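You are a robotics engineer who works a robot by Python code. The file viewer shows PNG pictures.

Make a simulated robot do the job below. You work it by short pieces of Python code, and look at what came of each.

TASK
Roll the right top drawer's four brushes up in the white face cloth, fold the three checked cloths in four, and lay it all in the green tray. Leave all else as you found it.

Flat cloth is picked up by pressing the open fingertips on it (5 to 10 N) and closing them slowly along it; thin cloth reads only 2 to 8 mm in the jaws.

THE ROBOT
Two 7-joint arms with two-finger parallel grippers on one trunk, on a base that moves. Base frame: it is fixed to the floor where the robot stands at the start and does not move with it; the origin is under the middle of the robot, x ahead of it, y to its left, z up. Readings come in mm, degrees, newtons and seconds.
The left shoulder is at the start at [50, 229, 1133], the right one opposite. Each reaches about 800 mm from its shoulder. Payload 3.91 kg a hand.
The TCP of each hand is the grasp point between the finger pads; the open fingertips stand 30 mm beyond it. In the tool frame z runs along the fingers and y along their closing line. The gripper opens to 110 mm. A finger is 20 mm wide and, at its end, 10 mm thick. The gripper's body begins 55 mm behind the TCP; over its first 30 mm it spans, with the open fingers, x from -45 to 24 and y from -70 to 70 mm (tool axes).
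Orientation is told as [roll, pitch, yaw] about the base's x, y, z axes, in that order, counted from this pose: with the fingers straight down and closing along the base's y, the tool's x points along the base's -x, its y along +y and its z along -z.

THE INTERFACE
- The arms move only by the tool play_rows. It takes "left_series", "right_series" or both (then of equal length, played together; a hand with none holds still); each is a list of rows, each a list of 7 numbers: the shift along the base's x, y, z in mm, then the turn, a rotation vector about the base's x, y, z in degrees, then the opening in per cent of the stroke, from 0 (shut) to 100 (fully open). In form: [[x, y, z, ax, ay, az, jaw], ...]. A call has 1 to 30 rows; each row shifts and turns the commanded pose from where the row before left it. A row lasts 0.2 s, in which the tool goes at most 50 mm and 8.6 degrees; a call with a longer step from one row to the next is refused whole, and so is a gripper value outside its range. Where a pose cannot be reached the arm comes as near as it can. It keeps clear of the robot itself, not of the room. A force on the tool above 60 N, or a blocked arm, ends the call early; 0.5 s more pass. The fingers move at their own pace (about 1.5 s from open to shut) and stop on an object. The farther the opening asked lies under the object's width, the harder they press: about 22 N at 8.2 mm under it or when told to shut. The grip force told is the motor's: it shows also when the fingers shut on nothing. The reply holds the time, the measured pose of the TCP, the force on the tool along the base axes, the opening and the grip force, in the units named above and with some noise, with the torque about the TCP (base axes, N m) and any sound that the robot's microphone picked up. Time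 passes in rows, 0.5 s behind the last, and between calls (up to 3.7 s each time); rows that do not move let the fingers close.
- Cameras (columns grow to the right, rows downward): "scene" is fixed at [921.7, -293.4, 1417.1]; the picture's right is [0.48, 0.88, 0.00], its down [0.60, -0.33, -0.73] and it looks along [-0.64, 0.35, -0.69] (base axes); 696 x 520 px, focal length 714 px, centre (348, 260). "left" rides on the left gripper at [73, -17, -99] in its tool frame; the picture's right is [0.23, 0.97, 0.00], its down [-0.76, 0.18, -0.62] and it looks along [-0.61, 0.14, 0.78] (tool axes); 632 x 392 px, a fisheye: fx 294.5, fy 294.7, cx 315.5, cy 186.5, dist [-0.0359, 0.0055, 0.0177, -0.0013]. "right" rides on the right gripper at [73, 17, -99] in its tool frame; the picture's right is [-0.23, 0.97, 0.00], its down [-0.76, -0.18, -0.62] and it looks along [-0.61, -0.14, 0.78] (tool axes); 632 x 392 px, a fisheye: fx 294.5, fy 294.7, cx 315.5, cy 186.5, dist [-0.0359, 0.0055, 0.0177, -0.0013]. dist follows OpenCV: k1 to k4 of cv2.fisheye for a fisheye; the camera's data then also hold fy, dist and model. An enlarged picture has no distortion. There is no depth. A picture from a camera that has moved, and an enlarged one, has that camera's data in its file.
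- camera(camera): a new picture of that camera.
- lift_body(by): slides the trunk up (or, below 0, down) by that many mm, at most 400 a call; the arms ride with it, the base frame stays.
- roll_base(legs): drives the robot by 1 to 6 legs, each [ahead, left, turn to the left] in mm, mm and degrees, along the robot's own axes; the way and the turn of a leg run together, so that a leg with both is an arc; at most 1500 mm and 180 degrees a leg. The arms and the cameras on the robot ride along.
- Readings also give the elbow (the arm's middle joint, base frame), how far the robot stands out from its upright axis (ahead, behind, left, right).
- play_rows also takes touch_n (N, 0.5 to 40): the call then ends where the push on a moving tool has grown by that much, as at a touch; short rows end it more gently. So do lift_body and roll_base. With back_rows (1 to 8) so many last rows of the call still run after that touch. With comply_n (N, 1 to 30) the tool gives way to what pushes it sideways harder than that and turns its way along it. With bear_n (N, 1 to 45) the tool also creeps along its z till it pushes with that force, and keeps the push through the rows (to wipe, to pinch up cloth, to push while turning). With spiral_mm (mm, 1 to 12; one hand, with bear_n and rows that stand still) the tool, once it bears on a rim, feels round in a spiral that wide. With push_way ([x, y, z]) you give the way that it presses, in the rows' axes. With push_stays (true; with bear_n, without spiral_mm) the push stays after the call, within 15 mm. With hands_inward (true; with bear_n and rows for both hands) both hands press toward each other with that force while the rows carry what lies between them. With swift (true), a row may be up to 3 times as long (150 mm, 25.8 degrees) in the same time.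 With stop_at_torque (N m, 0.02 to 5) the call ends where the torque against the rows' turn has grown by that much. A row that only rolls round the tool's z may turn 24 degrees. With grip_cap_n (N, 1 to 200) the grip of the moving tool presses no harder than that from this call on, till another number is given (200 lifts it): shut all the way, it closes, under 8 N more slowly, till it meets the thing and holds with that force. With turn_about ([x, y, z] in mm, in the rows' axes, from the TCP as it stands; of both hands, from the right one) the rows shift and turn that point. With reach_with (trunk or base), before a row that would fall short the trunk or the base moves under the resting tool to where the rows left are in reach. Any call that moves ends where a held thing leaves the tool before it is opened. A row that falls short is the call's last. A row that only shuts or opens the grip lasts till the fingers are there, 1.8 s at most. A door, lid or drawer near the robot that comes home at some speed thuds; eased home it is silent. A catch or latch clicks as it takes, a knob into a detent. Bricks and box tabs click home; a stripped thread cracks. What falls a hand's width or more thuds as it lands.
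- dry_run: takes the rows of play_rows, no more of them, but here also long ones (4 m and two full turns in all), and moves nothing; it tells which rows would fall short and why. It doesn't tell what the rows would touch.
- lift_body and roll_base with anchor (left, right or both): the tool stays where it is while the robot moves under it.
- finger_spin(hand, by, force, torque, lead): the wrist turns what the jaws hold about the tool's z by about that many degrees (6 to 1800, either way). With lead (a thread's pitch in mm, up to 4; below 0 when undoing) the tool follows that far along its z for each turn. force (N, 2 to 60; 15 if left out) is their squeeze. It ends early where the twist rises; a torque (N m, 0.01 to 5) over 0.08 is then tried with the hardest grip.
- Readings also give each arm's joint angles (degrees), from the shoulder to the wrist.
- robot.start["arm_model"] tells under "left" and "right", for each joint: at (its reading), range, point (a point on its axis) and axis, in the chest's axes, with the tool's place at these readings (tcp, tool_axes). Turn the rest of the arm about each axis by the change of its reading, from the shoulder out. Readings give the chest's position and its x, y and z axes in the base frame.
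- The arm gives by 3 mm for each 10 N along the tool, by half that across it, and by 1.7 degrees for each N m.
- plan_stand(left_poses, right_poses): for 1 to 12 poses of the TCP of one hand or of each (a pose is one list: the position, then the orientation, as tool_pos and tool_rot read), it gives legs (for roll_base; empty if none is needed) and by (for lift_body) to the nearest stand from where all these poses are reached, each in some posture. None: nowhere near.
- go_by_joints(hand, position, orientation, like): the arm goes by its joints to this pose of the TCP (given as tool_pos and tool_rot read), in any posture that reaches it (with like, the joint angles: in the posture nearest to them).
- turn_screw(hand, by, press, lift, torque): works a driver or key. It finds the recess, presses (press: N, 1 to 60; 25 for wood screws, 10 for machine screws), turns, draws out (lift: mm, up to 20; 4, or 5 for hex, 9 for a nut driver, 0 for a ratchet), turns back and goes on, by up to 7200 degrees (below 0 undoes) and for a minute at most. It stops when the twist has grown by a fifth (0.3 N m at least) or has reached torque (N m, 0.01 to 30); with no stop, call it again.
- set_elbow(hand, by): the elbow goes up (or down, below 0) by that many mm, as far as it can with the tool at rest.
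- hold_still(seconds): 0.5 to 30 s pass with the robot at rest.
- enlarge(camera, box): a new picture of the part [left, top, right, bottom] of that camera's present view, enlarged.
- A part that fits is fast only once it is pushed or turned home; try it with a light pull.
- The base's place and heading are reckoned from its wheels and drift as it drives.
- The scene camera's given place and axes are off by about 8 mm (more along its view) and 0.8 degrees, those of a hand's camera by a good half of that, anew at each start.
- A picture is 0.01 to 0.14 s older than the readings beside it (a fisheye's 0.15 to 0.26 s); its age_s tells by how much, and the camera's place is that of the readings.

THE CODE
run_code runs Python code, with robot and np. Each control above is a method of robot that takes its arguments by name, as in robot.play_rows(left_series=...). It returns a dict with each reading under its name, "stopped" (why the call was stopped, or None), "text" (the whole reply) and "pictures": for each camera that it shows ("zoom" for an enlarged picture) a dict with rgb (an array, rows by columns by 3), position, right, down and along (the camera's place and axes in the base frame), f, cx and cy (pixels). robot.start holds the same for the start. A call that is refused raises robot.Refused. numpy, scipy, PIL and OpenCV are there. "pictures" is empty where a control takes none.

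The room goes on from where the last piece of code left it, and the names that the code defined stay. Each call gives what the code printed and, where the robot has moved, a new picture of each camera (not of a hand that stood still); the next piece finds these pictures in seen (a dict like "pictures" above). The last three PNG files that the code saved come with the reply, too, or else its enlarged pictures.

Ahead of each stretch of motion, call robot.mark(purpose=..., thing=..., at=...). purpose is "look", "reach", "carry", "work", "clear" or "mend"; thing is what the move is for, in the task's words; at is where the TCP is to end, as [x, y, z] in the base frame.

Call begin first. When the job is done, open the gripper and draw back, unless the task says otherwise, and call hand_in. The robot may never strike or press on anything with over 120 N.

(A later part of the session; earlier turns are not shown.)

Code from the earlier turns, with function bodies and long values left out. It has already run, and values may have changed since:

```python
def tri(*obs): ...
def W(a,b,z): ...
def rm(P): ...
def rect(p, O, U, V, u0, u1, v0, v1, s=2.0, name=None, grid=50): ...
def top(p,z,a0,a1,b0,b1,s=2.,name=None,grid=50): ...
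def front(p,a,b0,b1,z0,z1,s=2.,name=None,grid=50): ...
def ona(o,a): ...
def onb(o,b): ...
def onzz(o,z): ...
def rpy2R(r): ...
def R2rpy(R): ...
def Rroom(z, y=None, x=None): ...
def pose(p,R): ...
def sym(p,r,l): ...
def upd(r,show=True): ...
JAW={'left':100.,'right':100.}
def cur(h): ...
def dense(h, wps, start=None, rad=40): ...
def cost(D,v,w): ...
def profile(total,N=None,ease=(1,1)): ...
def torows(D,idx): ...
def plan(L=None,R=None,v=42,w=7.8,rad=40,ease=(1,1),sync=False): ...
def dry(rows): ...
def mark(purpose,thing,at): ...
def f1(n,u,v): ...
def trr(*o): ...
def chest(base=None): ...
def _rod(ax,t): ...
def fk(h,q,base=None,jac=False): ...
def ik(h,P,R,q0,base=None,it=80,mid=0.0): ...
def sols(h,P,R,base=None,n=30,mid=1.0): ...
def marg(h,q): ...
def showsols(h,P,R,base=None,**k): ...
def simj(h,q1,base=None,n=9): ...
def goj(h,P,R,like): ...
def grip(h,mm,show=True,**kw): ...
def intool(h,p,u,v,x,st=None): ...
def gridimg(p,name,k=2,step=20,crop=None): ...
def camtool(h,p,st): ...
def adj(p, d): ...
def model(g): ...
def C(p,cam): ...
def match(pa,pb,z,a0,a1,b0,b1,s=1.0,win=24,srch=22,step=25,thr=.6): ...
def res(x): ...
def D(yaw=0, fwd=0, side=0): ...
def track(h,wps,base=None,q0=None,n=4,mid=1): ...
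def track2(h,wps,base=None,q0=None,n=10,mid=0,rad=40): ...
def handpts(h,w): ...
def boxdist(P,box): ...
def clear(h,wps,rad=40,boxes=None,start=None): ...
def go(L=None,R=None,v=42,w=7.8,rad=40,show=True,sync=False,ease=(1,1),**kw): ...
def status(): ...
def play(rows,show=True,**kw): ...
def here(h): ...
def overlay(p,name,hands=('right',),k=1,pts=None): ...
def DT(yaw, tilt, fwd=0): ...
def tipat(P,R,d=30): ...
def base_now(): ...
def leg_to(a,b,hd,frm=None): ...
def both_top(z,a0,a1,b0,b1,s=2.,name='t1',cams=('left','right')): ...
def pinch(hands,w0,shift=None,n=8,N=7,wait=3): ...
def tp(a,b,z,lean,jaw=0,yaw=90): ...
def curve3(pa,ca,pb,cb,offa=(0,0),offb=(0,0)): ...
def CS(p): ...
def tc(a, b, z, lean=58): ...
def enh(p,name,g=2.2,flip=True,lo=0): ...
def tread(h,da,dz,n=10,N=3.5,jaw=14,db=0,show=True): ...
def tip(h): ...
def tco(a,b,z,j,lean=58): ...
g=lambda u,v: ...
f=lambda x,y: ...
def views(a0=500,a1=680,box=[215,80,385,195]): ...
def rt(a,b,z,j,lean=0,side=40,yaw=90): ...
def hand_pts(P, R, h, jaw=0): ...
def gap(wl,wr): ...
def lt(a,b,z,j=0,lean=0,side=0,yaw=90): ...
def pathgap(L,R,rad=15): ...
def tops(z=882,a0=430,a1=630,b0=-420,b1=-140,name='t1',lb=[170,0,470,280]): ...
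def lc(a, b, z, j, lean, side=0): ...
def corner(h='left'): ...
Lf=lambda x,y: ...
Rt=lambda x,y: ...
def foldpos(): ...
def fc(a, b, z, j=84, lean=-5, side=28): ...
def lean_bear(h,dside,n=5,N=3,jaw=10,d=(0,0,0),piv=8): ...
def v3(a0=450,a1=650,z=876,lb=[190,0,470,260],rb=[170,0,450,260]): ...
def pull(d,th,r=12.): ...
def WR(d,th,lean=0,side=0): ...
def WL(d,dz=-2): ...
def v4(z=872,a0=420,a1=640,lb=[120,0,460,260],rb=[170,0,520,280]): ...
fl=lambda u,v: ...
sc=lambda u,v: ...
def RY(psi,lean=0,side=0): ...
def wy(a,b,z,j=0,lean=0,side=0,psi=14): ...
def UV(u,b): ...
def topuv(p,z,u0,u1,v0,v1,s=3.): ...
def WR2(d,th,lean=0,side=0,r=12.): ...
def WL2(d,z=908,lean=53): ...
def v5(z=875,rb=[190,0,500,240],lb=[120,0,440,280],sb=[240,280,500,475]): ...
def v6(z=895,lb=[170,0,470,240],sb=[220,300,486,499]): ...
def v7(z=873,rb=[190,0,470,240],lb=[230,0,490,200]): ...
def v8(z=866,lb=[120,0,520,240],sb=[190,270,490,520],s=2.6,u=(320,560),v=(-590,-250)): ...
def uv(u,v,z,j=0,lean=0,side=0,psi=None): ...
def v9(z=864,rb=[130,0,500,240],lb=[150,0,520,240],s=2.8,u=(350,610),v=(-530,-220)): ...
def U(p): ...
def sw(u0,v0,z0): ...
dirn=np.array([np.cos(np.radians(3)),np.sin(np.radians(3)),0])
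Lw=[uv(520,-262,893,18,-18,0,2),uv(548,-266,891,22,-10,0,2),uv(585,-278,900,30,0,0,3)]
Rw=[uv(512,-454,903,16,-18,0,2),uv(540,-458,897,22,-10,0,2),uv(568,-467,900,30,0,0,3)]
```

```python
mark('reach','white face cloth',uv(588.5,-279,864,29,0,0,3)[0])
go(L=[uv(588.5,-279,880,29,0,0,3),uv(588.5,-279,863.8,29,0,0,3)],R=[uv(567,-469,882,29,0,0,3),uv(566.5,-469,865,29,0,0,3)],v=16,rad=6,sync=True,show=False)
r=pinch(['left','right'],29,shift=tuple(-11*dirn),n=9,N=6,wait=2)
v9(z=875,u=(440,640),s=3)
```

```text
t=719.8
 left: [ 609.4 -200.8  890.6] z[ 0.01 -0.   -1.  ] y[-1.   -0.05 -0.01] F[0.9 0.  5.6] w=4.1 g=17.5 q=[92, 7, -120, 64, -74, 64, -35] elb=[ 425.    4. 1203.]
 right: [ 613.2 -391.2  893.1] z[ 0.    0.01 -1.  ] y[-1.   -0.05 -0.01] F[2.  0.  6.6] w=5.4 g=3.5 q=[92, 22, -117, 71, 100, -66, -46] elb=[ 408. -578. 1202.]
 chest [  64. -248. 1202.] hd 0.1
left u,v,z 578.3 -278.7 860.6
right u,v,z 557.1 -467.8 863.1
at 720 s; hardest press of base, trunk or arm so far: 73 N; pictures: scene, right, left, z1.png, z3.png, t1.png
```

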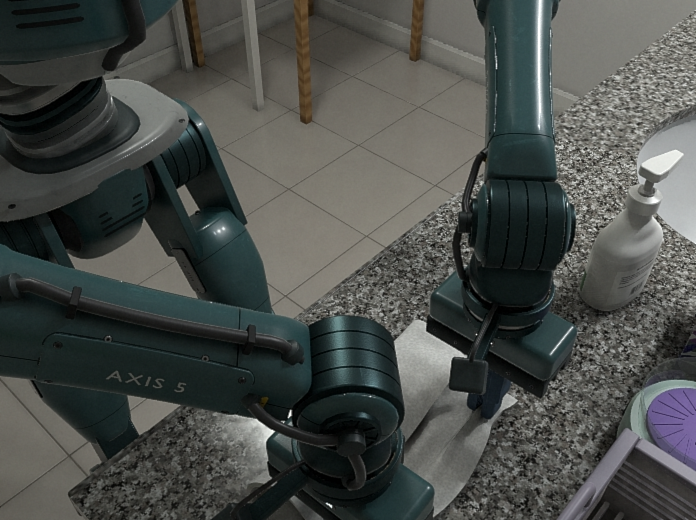

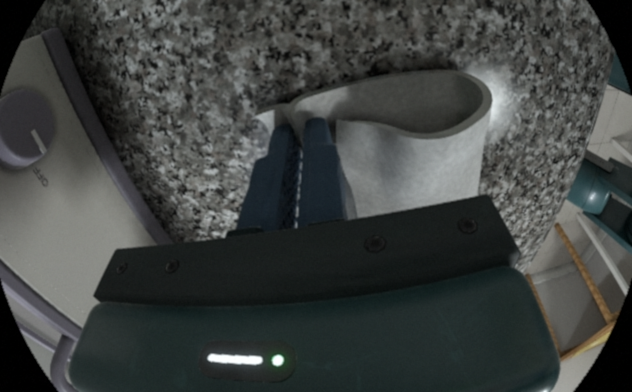

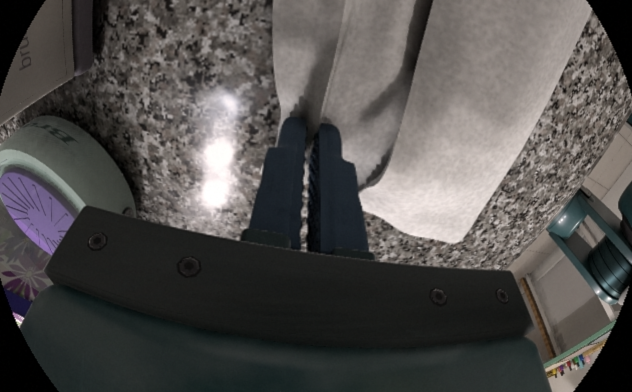

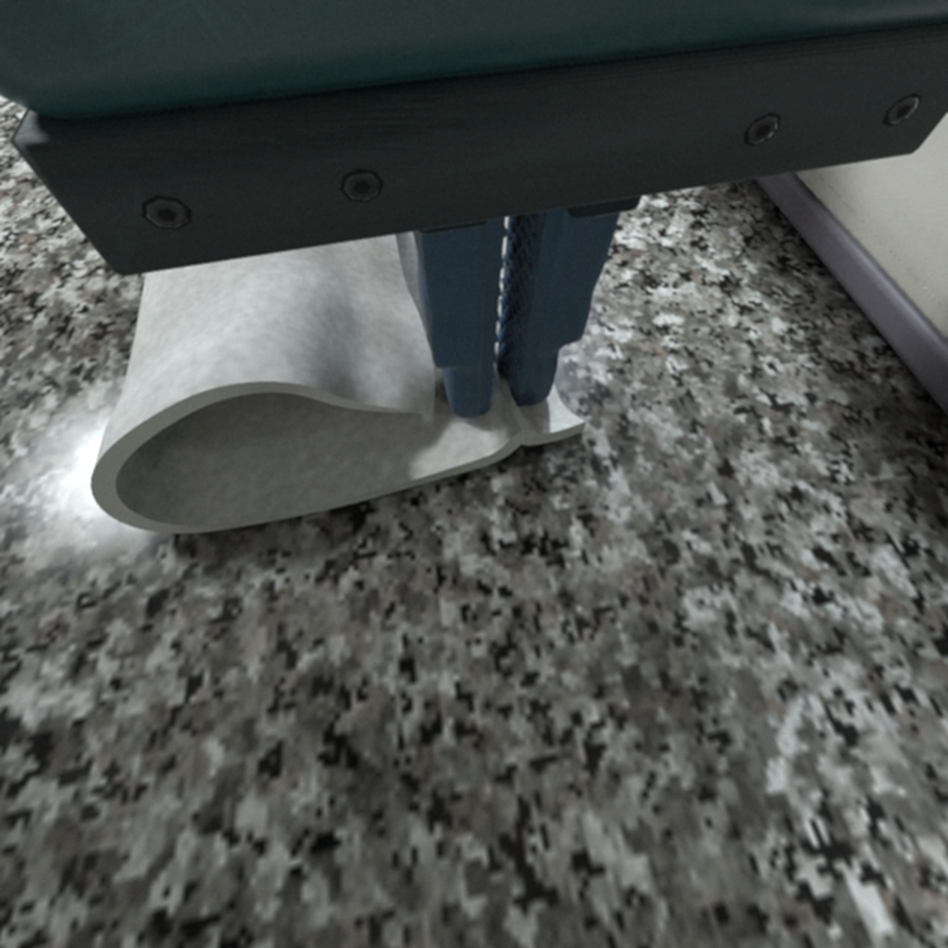

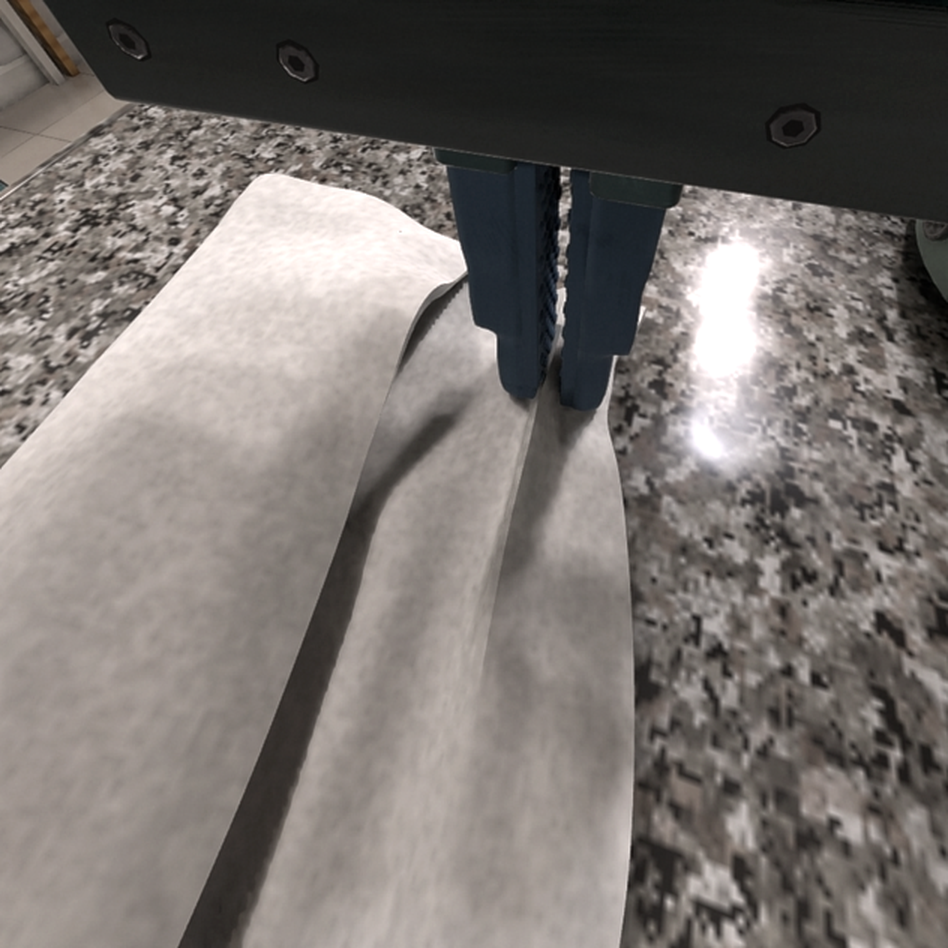

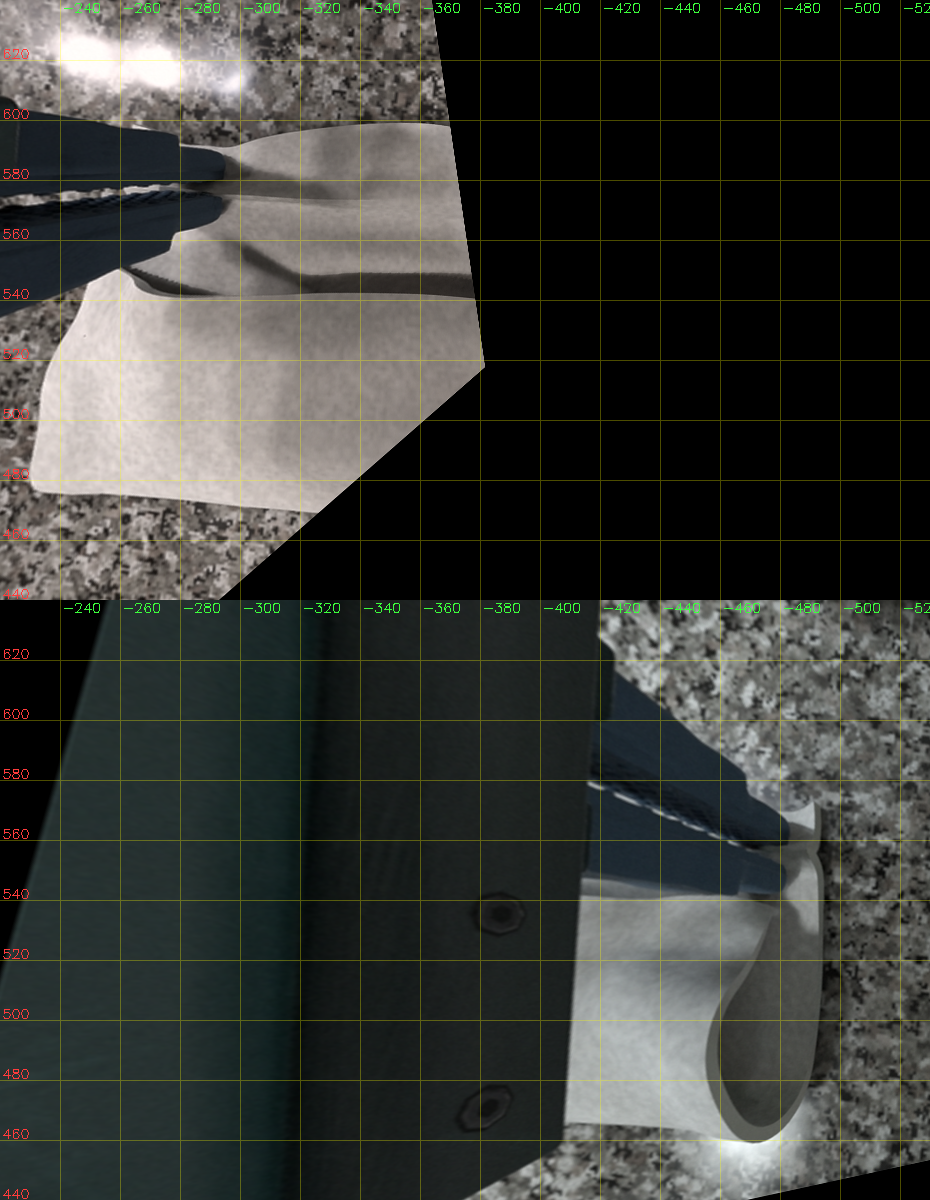

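```python
status()
v9(863)
```

```text
t=719.8
 left: [ 609.4 -200.8  890.6] z[ 0.01 -0.   -1.  ] y[-1.   -0.05 -0.01] F[0.9 0.  5.6] w=4.1 g=17.5 q=[92, 7, -120, 64, -74, 64, -35] elb=[ 425.    4. 1203.]
 right: [ 613.2 -391.2  893.1] z[ 0.    0.01 -1.  ] y[-1.   -0.05 -0.01] F[2.  0.  6.6] w=5.4 g=3.5 q=[92, 22, -117, 71, 100, -66, -46] elb=[ 408. -578. 1202.]
 chest [  64. -248. 1202.] hd 0.1
left u,v,z 578.3 -278.7 860.6
right u,v,z 557.1 -467.8 863.1
at 720 s; hardest press of base, trunk or arm so far: 73 N; pictures: z1.png, z3.png, t1.png
```

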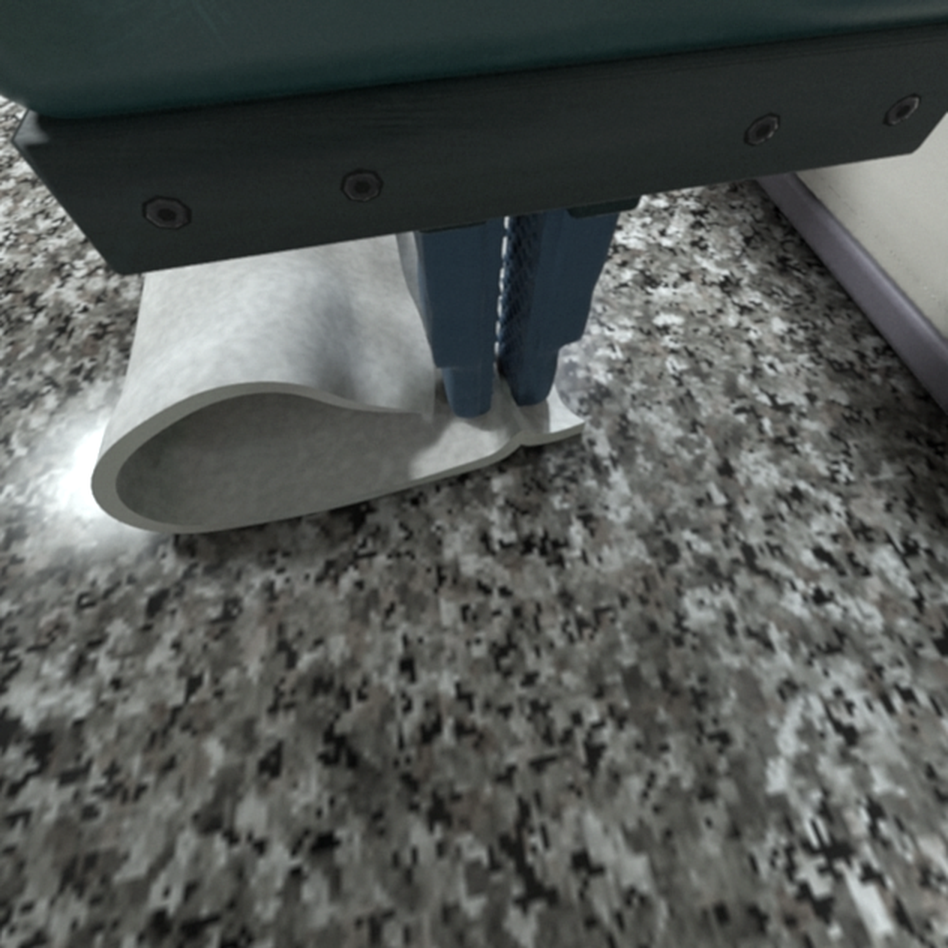

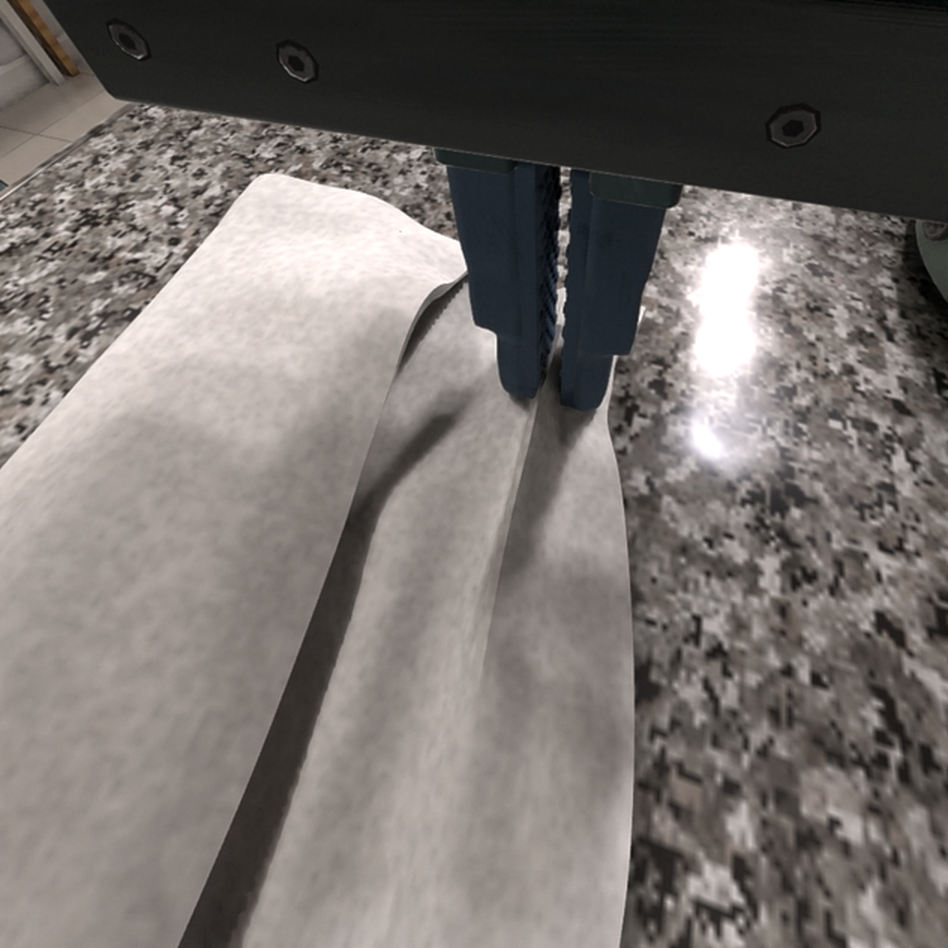

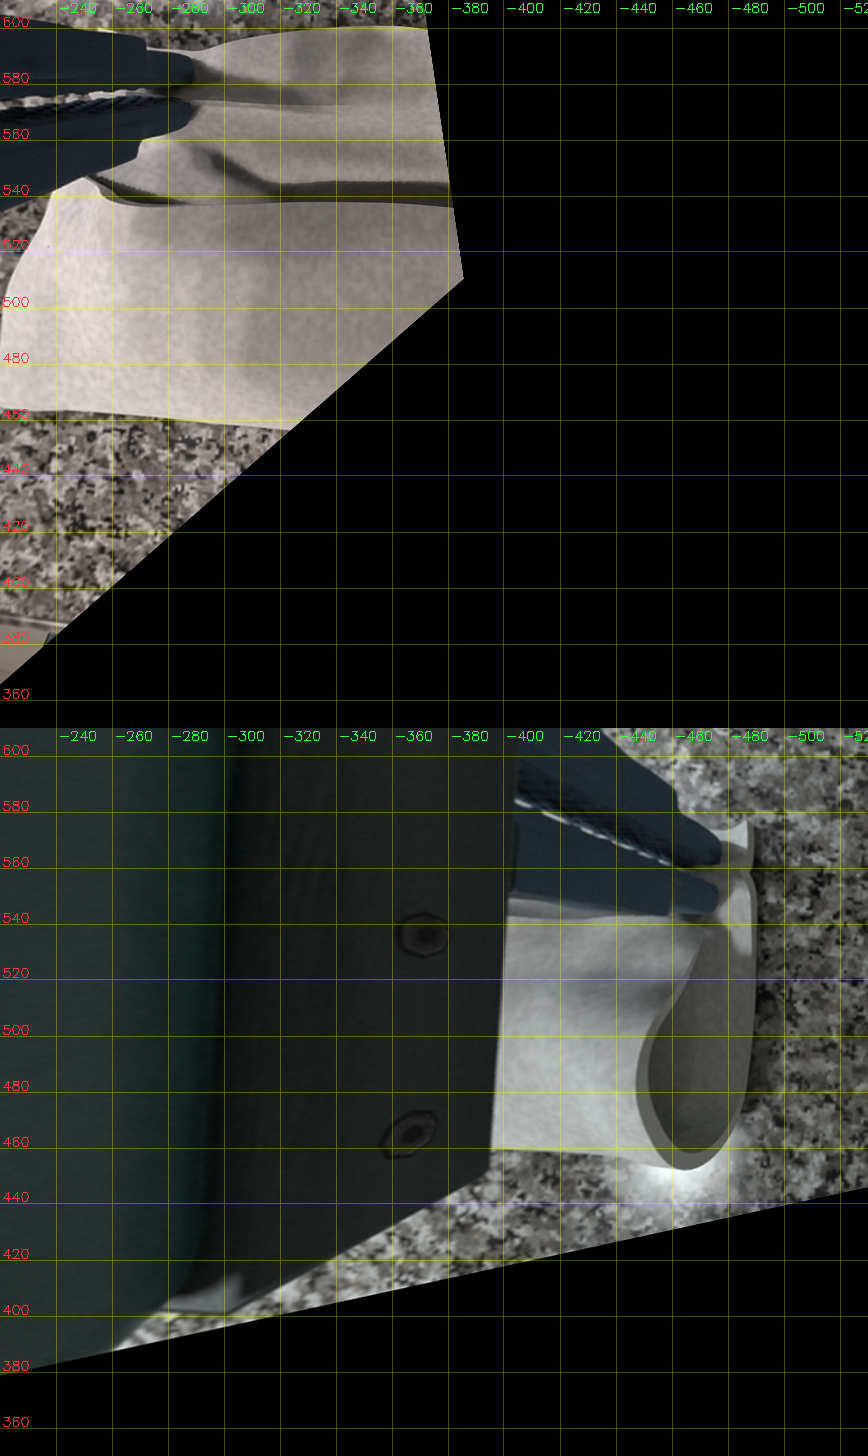

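```python
wl=[uv(576,-278.7,878,0,0,0,3), uv(565,-278.7,898,0,0,0,3)]
wr=[uv(555,-467.8,876,0,0,0,3), uv(547,-467.8,891,0,0,0,3)]
print(wl[-1][0], wr[-1][0], JAW)
mark('work','face cloth: lift the far edge over the brushes',wr[-1][0])
r=go(L=wl,R=wr,v=10,rad=12,sync=True)
v9(880)
```

```text
[ 596.54399645 -202.56838426  928.        ] [ 603.38049189 -392.40007901  921.        ] {'left': 0, 'right': 0}
t=721.3
 left: [ 595.8 -201.8  924.5] z[-0.01  0.   -1.  ] y[-1.   -0.06  0.01] F[-0.7 -0.2  0.2] w=4.1 g=17.3 q=[96, 9, -119, 69, -73, 68, -32] elb=[ 422.   14. 1227.]
 right: [ 602.1 -392.4  917.9] z[-0.  0. -1.] y[-1.   -0.06  0.  ] F[0.  0.1 0.1] w=5.4 g=3.7 q=[95, 25, -116, 76, 101, -68, -45] elb=[ 404. -591. 1217.]
 chest [  65. -248. 1202.] hd 0.1
left u,v,z 564.1 -277.6 894.5
right u,v,z 545.6 -467.6 887.9
at 721 s; hardest press of base, trunk or arm so far: 73 N; pictures: scene, right, left, z1.png, z3.png, t1.png
```

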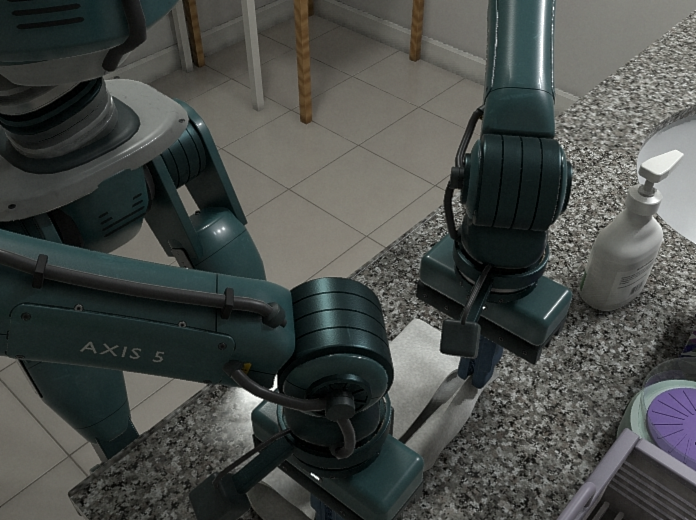

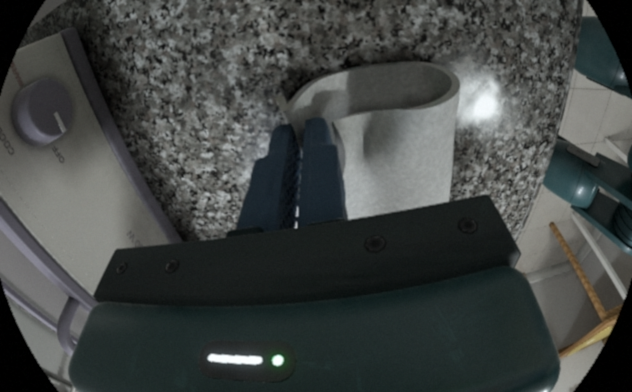

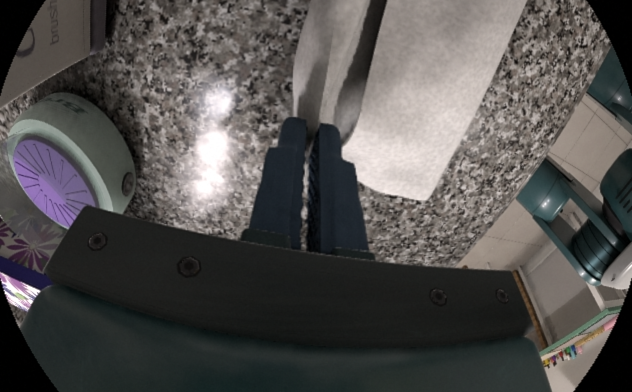

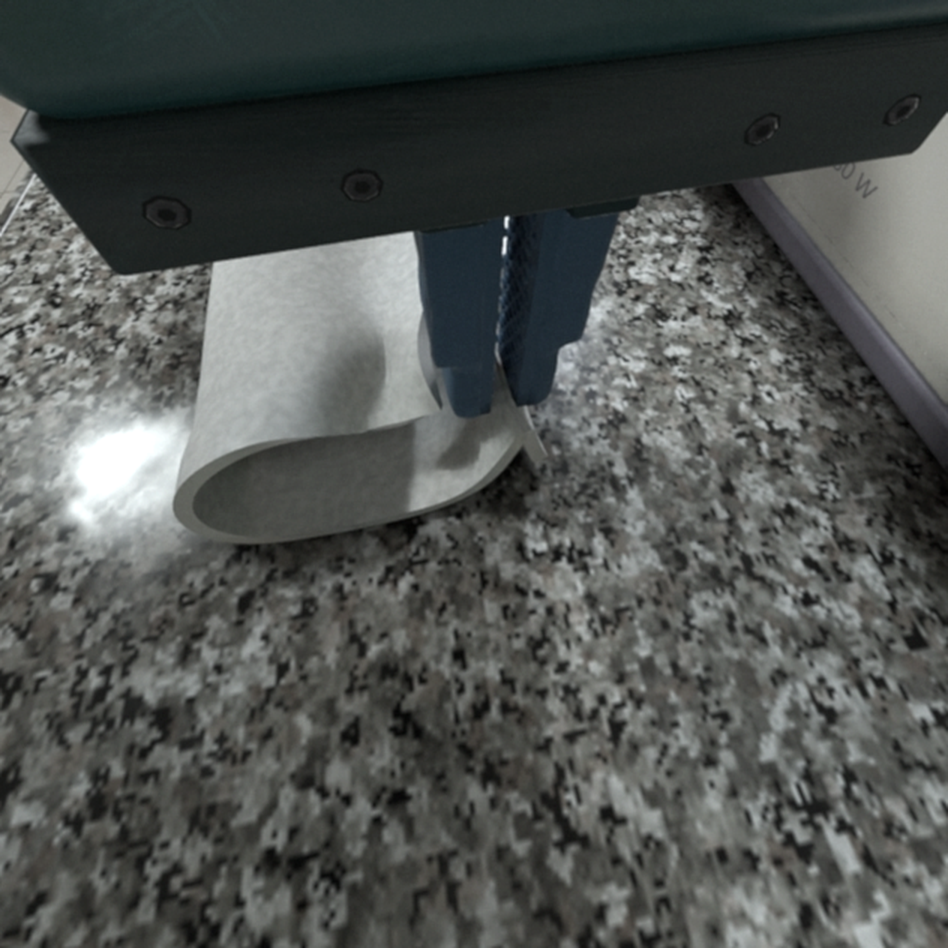

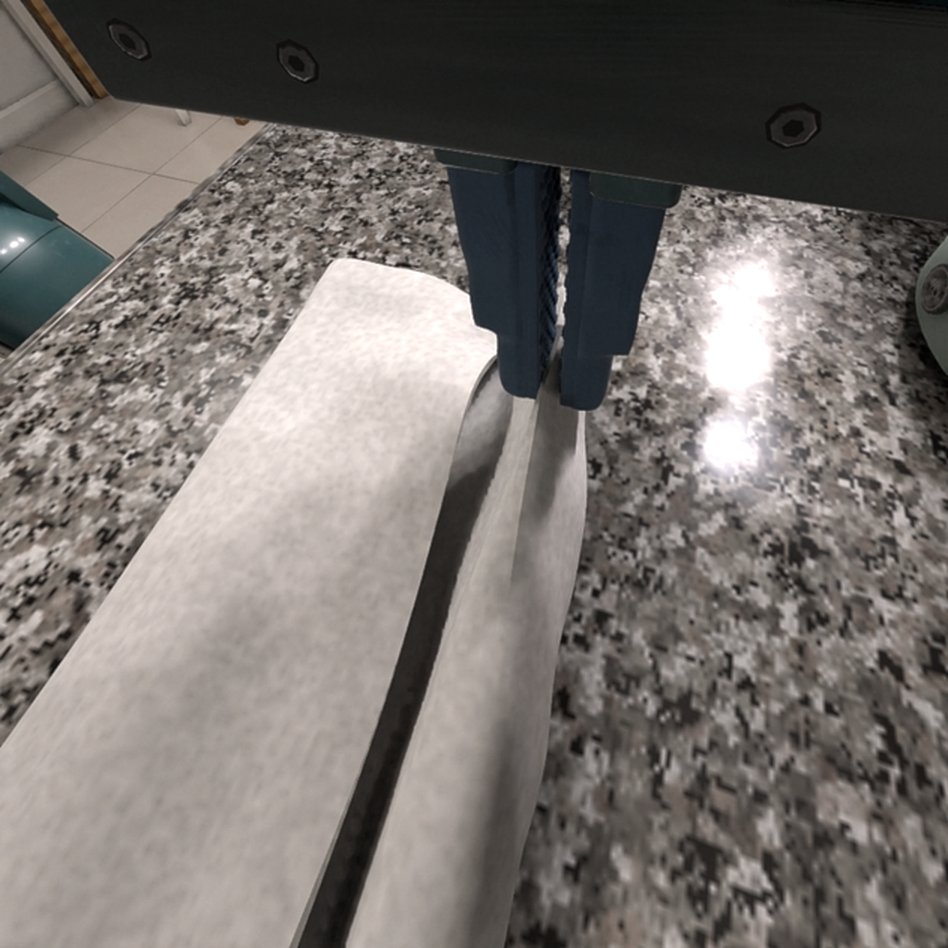

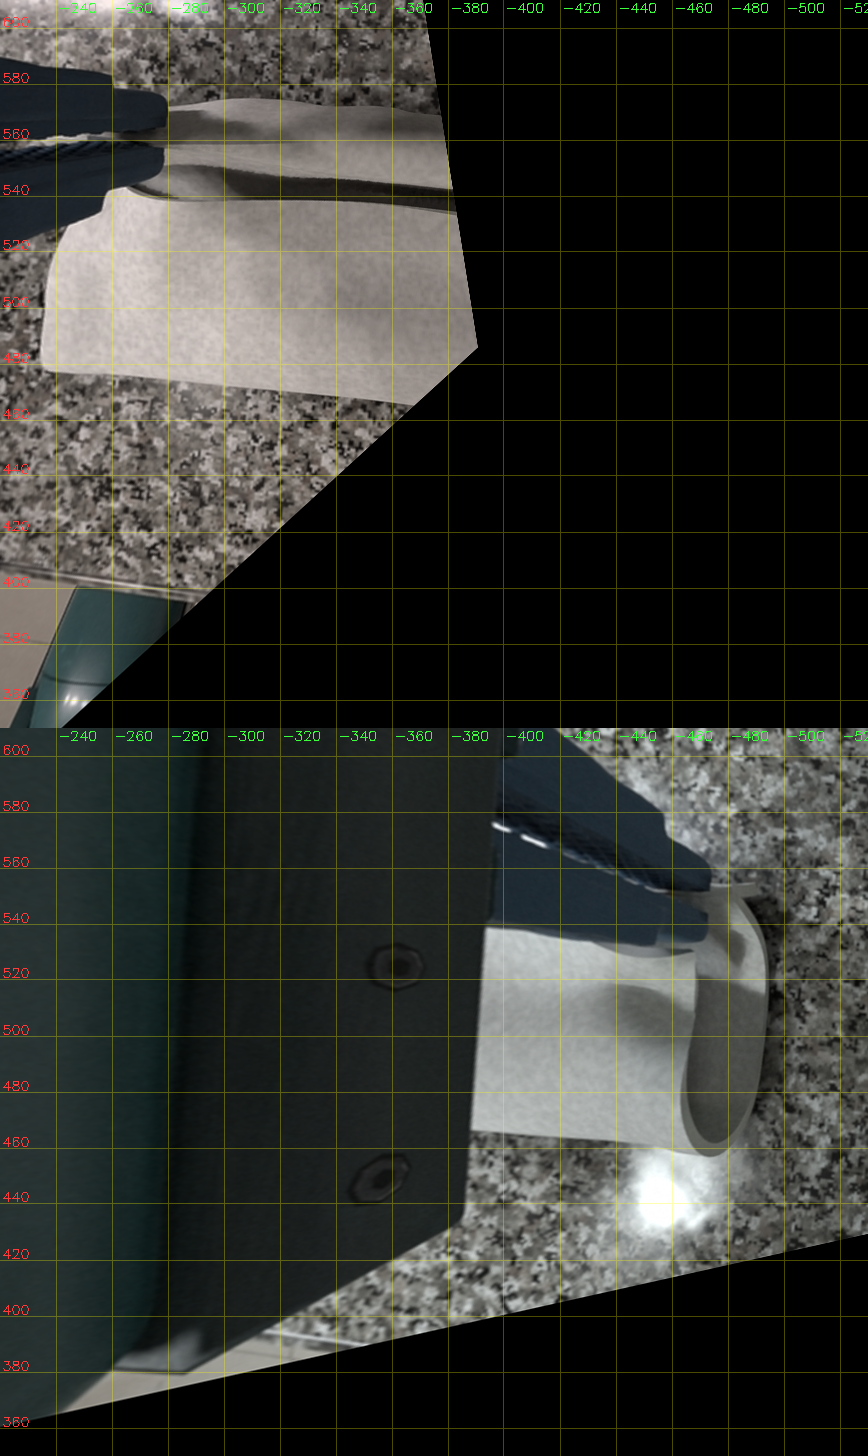

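```python
wl=[uv(560,-278,910,0,0,0,3)]
wr=[uv(544,-467.8,905,0,0,0,3)]
r=go(L=wl,R=wr,v=6,rad=12,sync=True)
v9(885)
```

```text
t=722.8
 left: [ 591.7 -202.6  940.5] z[-0. -0. -1.] y[-1.   -0.05  0.  ] F[-0.8 -0.1 -0.2] w=4.1 g=17.5 q=[98, 10, -118, 72, -73, 68, -31] elb=[ 421.   20. 1237.]
 right: [ 600.3 -393.   934.7] z[ 0. -0. -1.] y[-1.   -0.06  0.  ] F[0.1 0.1 0. ] w=5.4 g=3.0 q=[96, 26, -115, 78, 101, -70, -44] elb=[ 402. -594. 1226.]
 chest [  65. -248. 1202.] hd 0.1
left u,v,z 560.1 -278.1 910.5
right u,v,z 543.9 -468.1 904.7
at 723 s; hardest press of base, trunk or arm so far: 73 N; pictures: scene, right, left, z1.png, z3.png, t1.png
```

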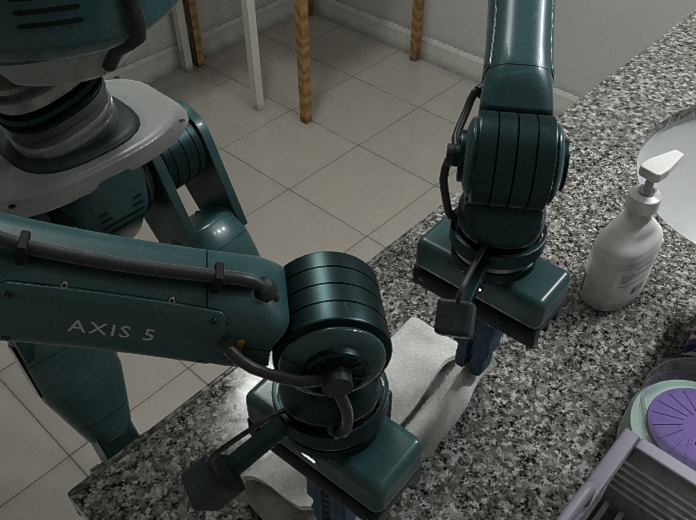

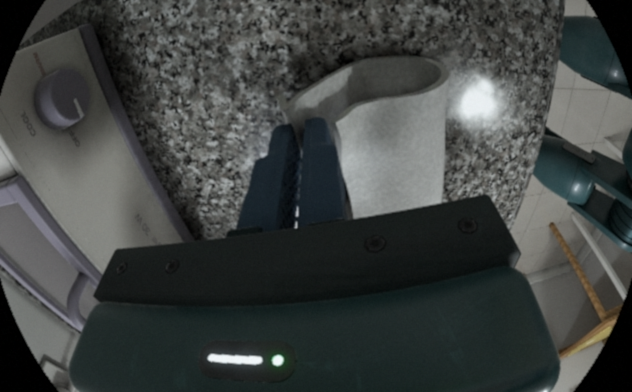

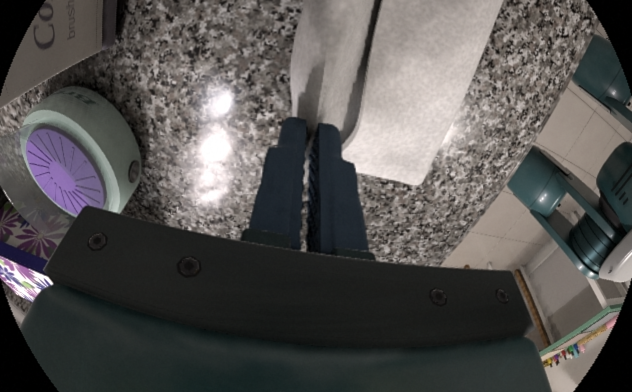

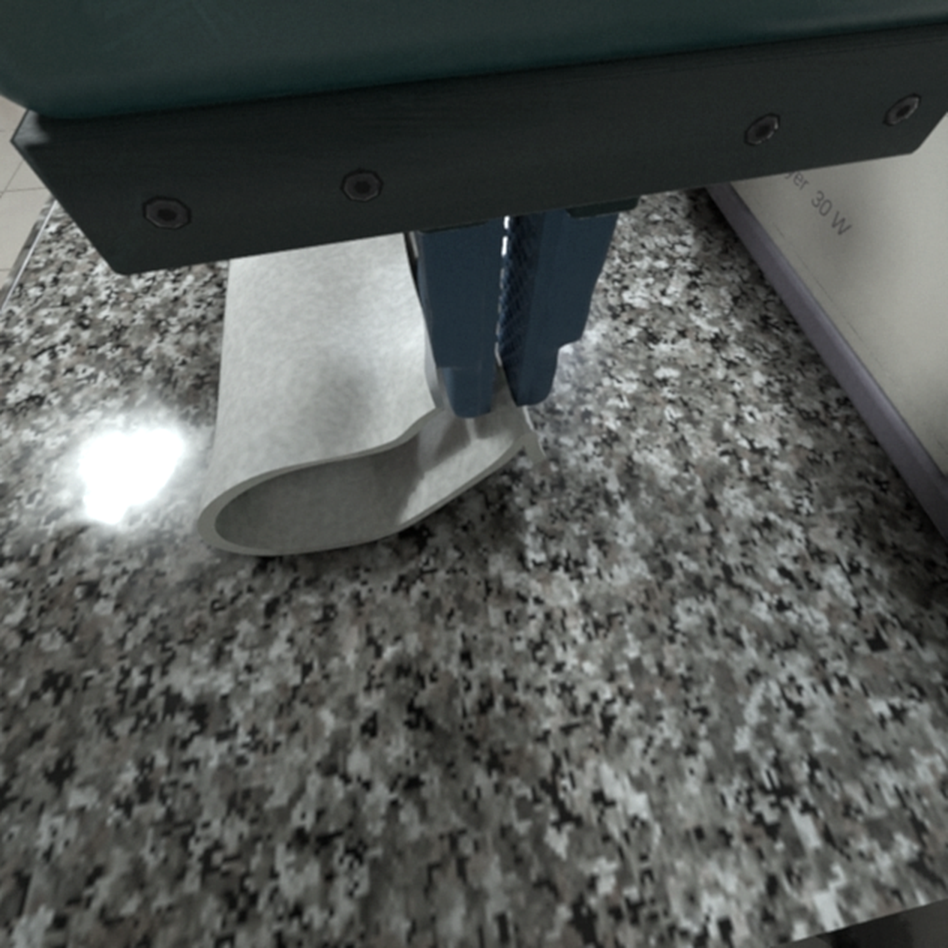

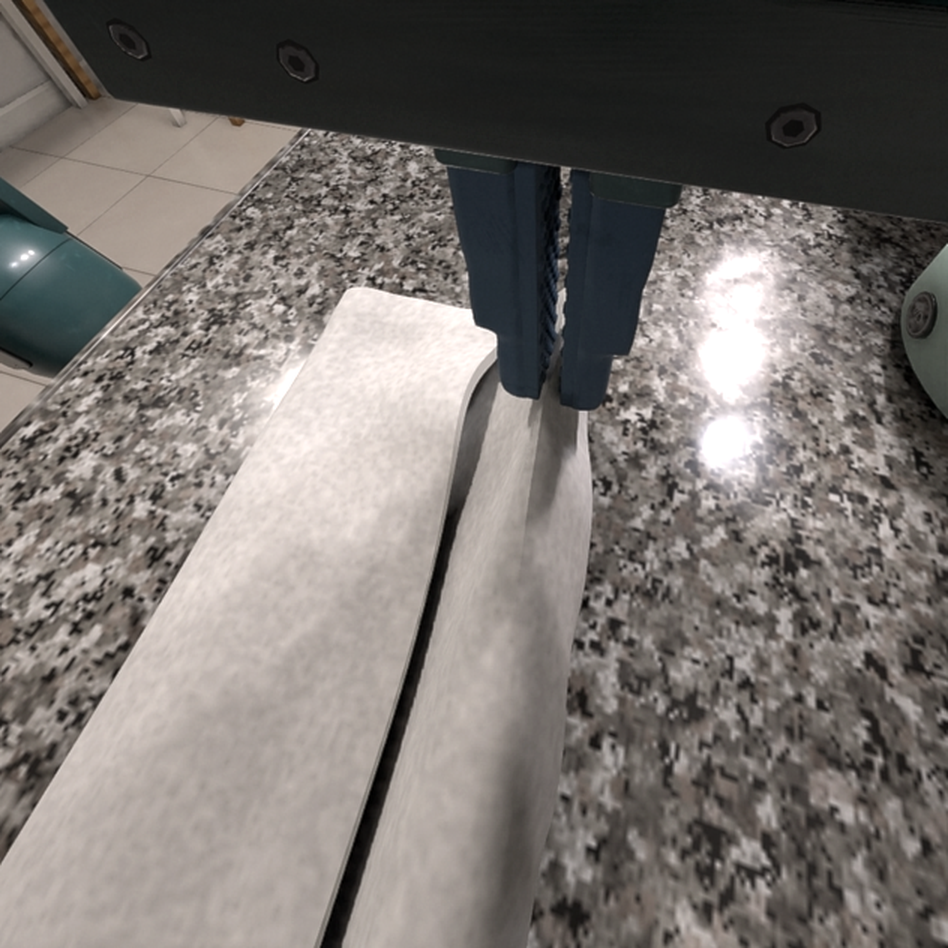

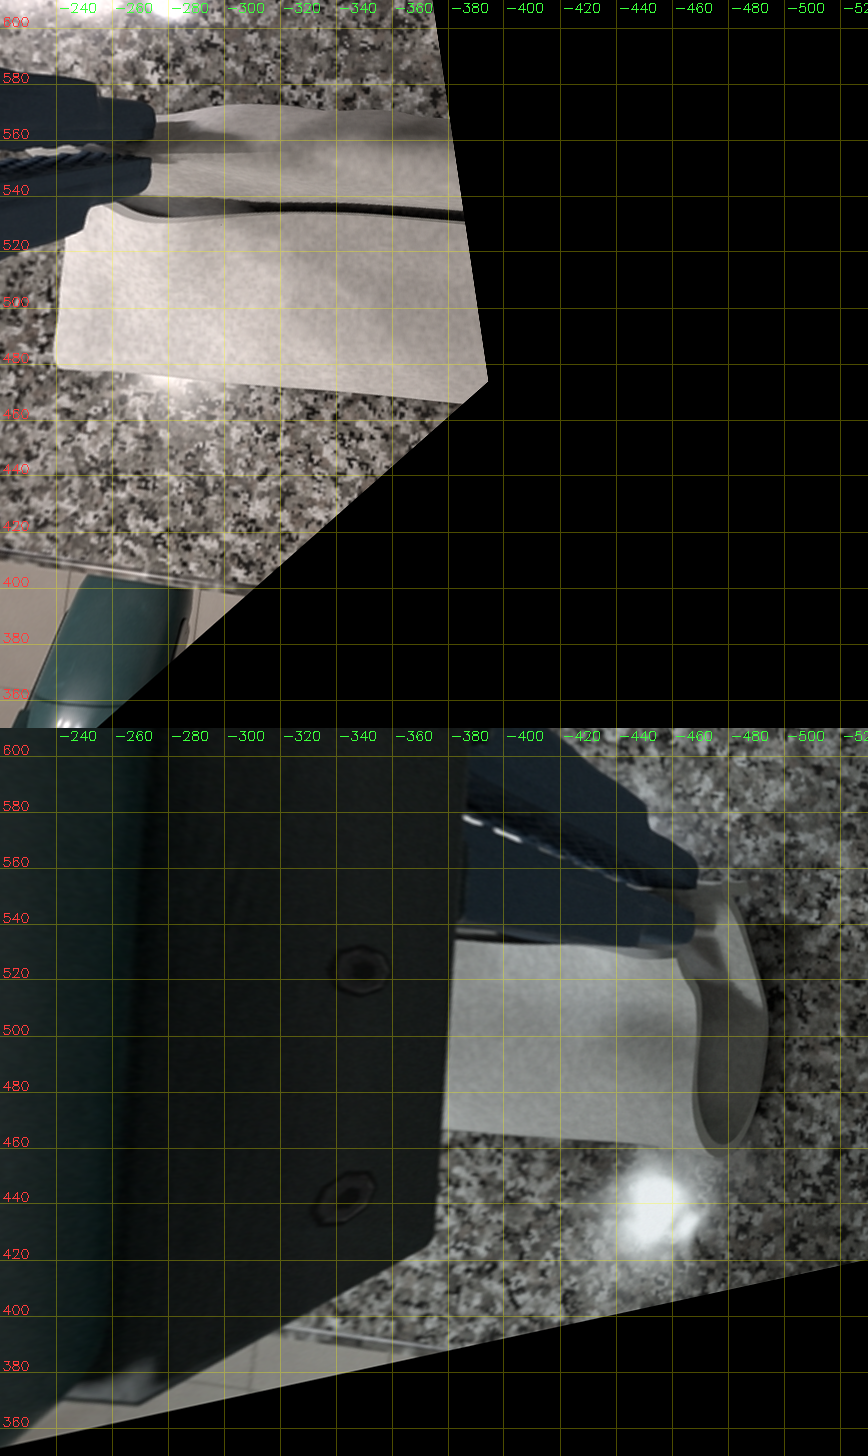

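```python
wl=[uv(552,-278,923,0,0,0,3)]
wr=[uv(537,-467.8,917,0,0,0,3)]
r=go(L=wl,R=wr,v=6,rad=12,sync=True)
v9(885)
```

```text
t=724.1
 left: [ 583.8 -203.7  952.4] z[-0. -0. -1.] y[-1.   -0.05  0.  ] F[-0.9 -0.   0. ] w=4.1 g=17.3 q=[100, 11, -118, 75, -73, 68, -29] elb=[ 419.   24. 1247.]
 right: [ 593.2 -393.2  947.1] z[ 0. -0. -1.] y[-1.   -0.05 -0.  ] F[0.3 0.2 0.1] w=5.4 g=3.1 q=[99, 27, -116, 81, 101, -70, -42] elb=[ 399. -600. 1237.]
 chest [  65. -248. 1203.] hd 0.1
left u,v,z 552.1 -278.2 922.4
right u,v,z 536.8 -467.4 917.1
at 724 s; hardest press of base, trunk or arm so far: 73 N; pictures: scene, right, left, z1.png, z3.png, t1.png
```

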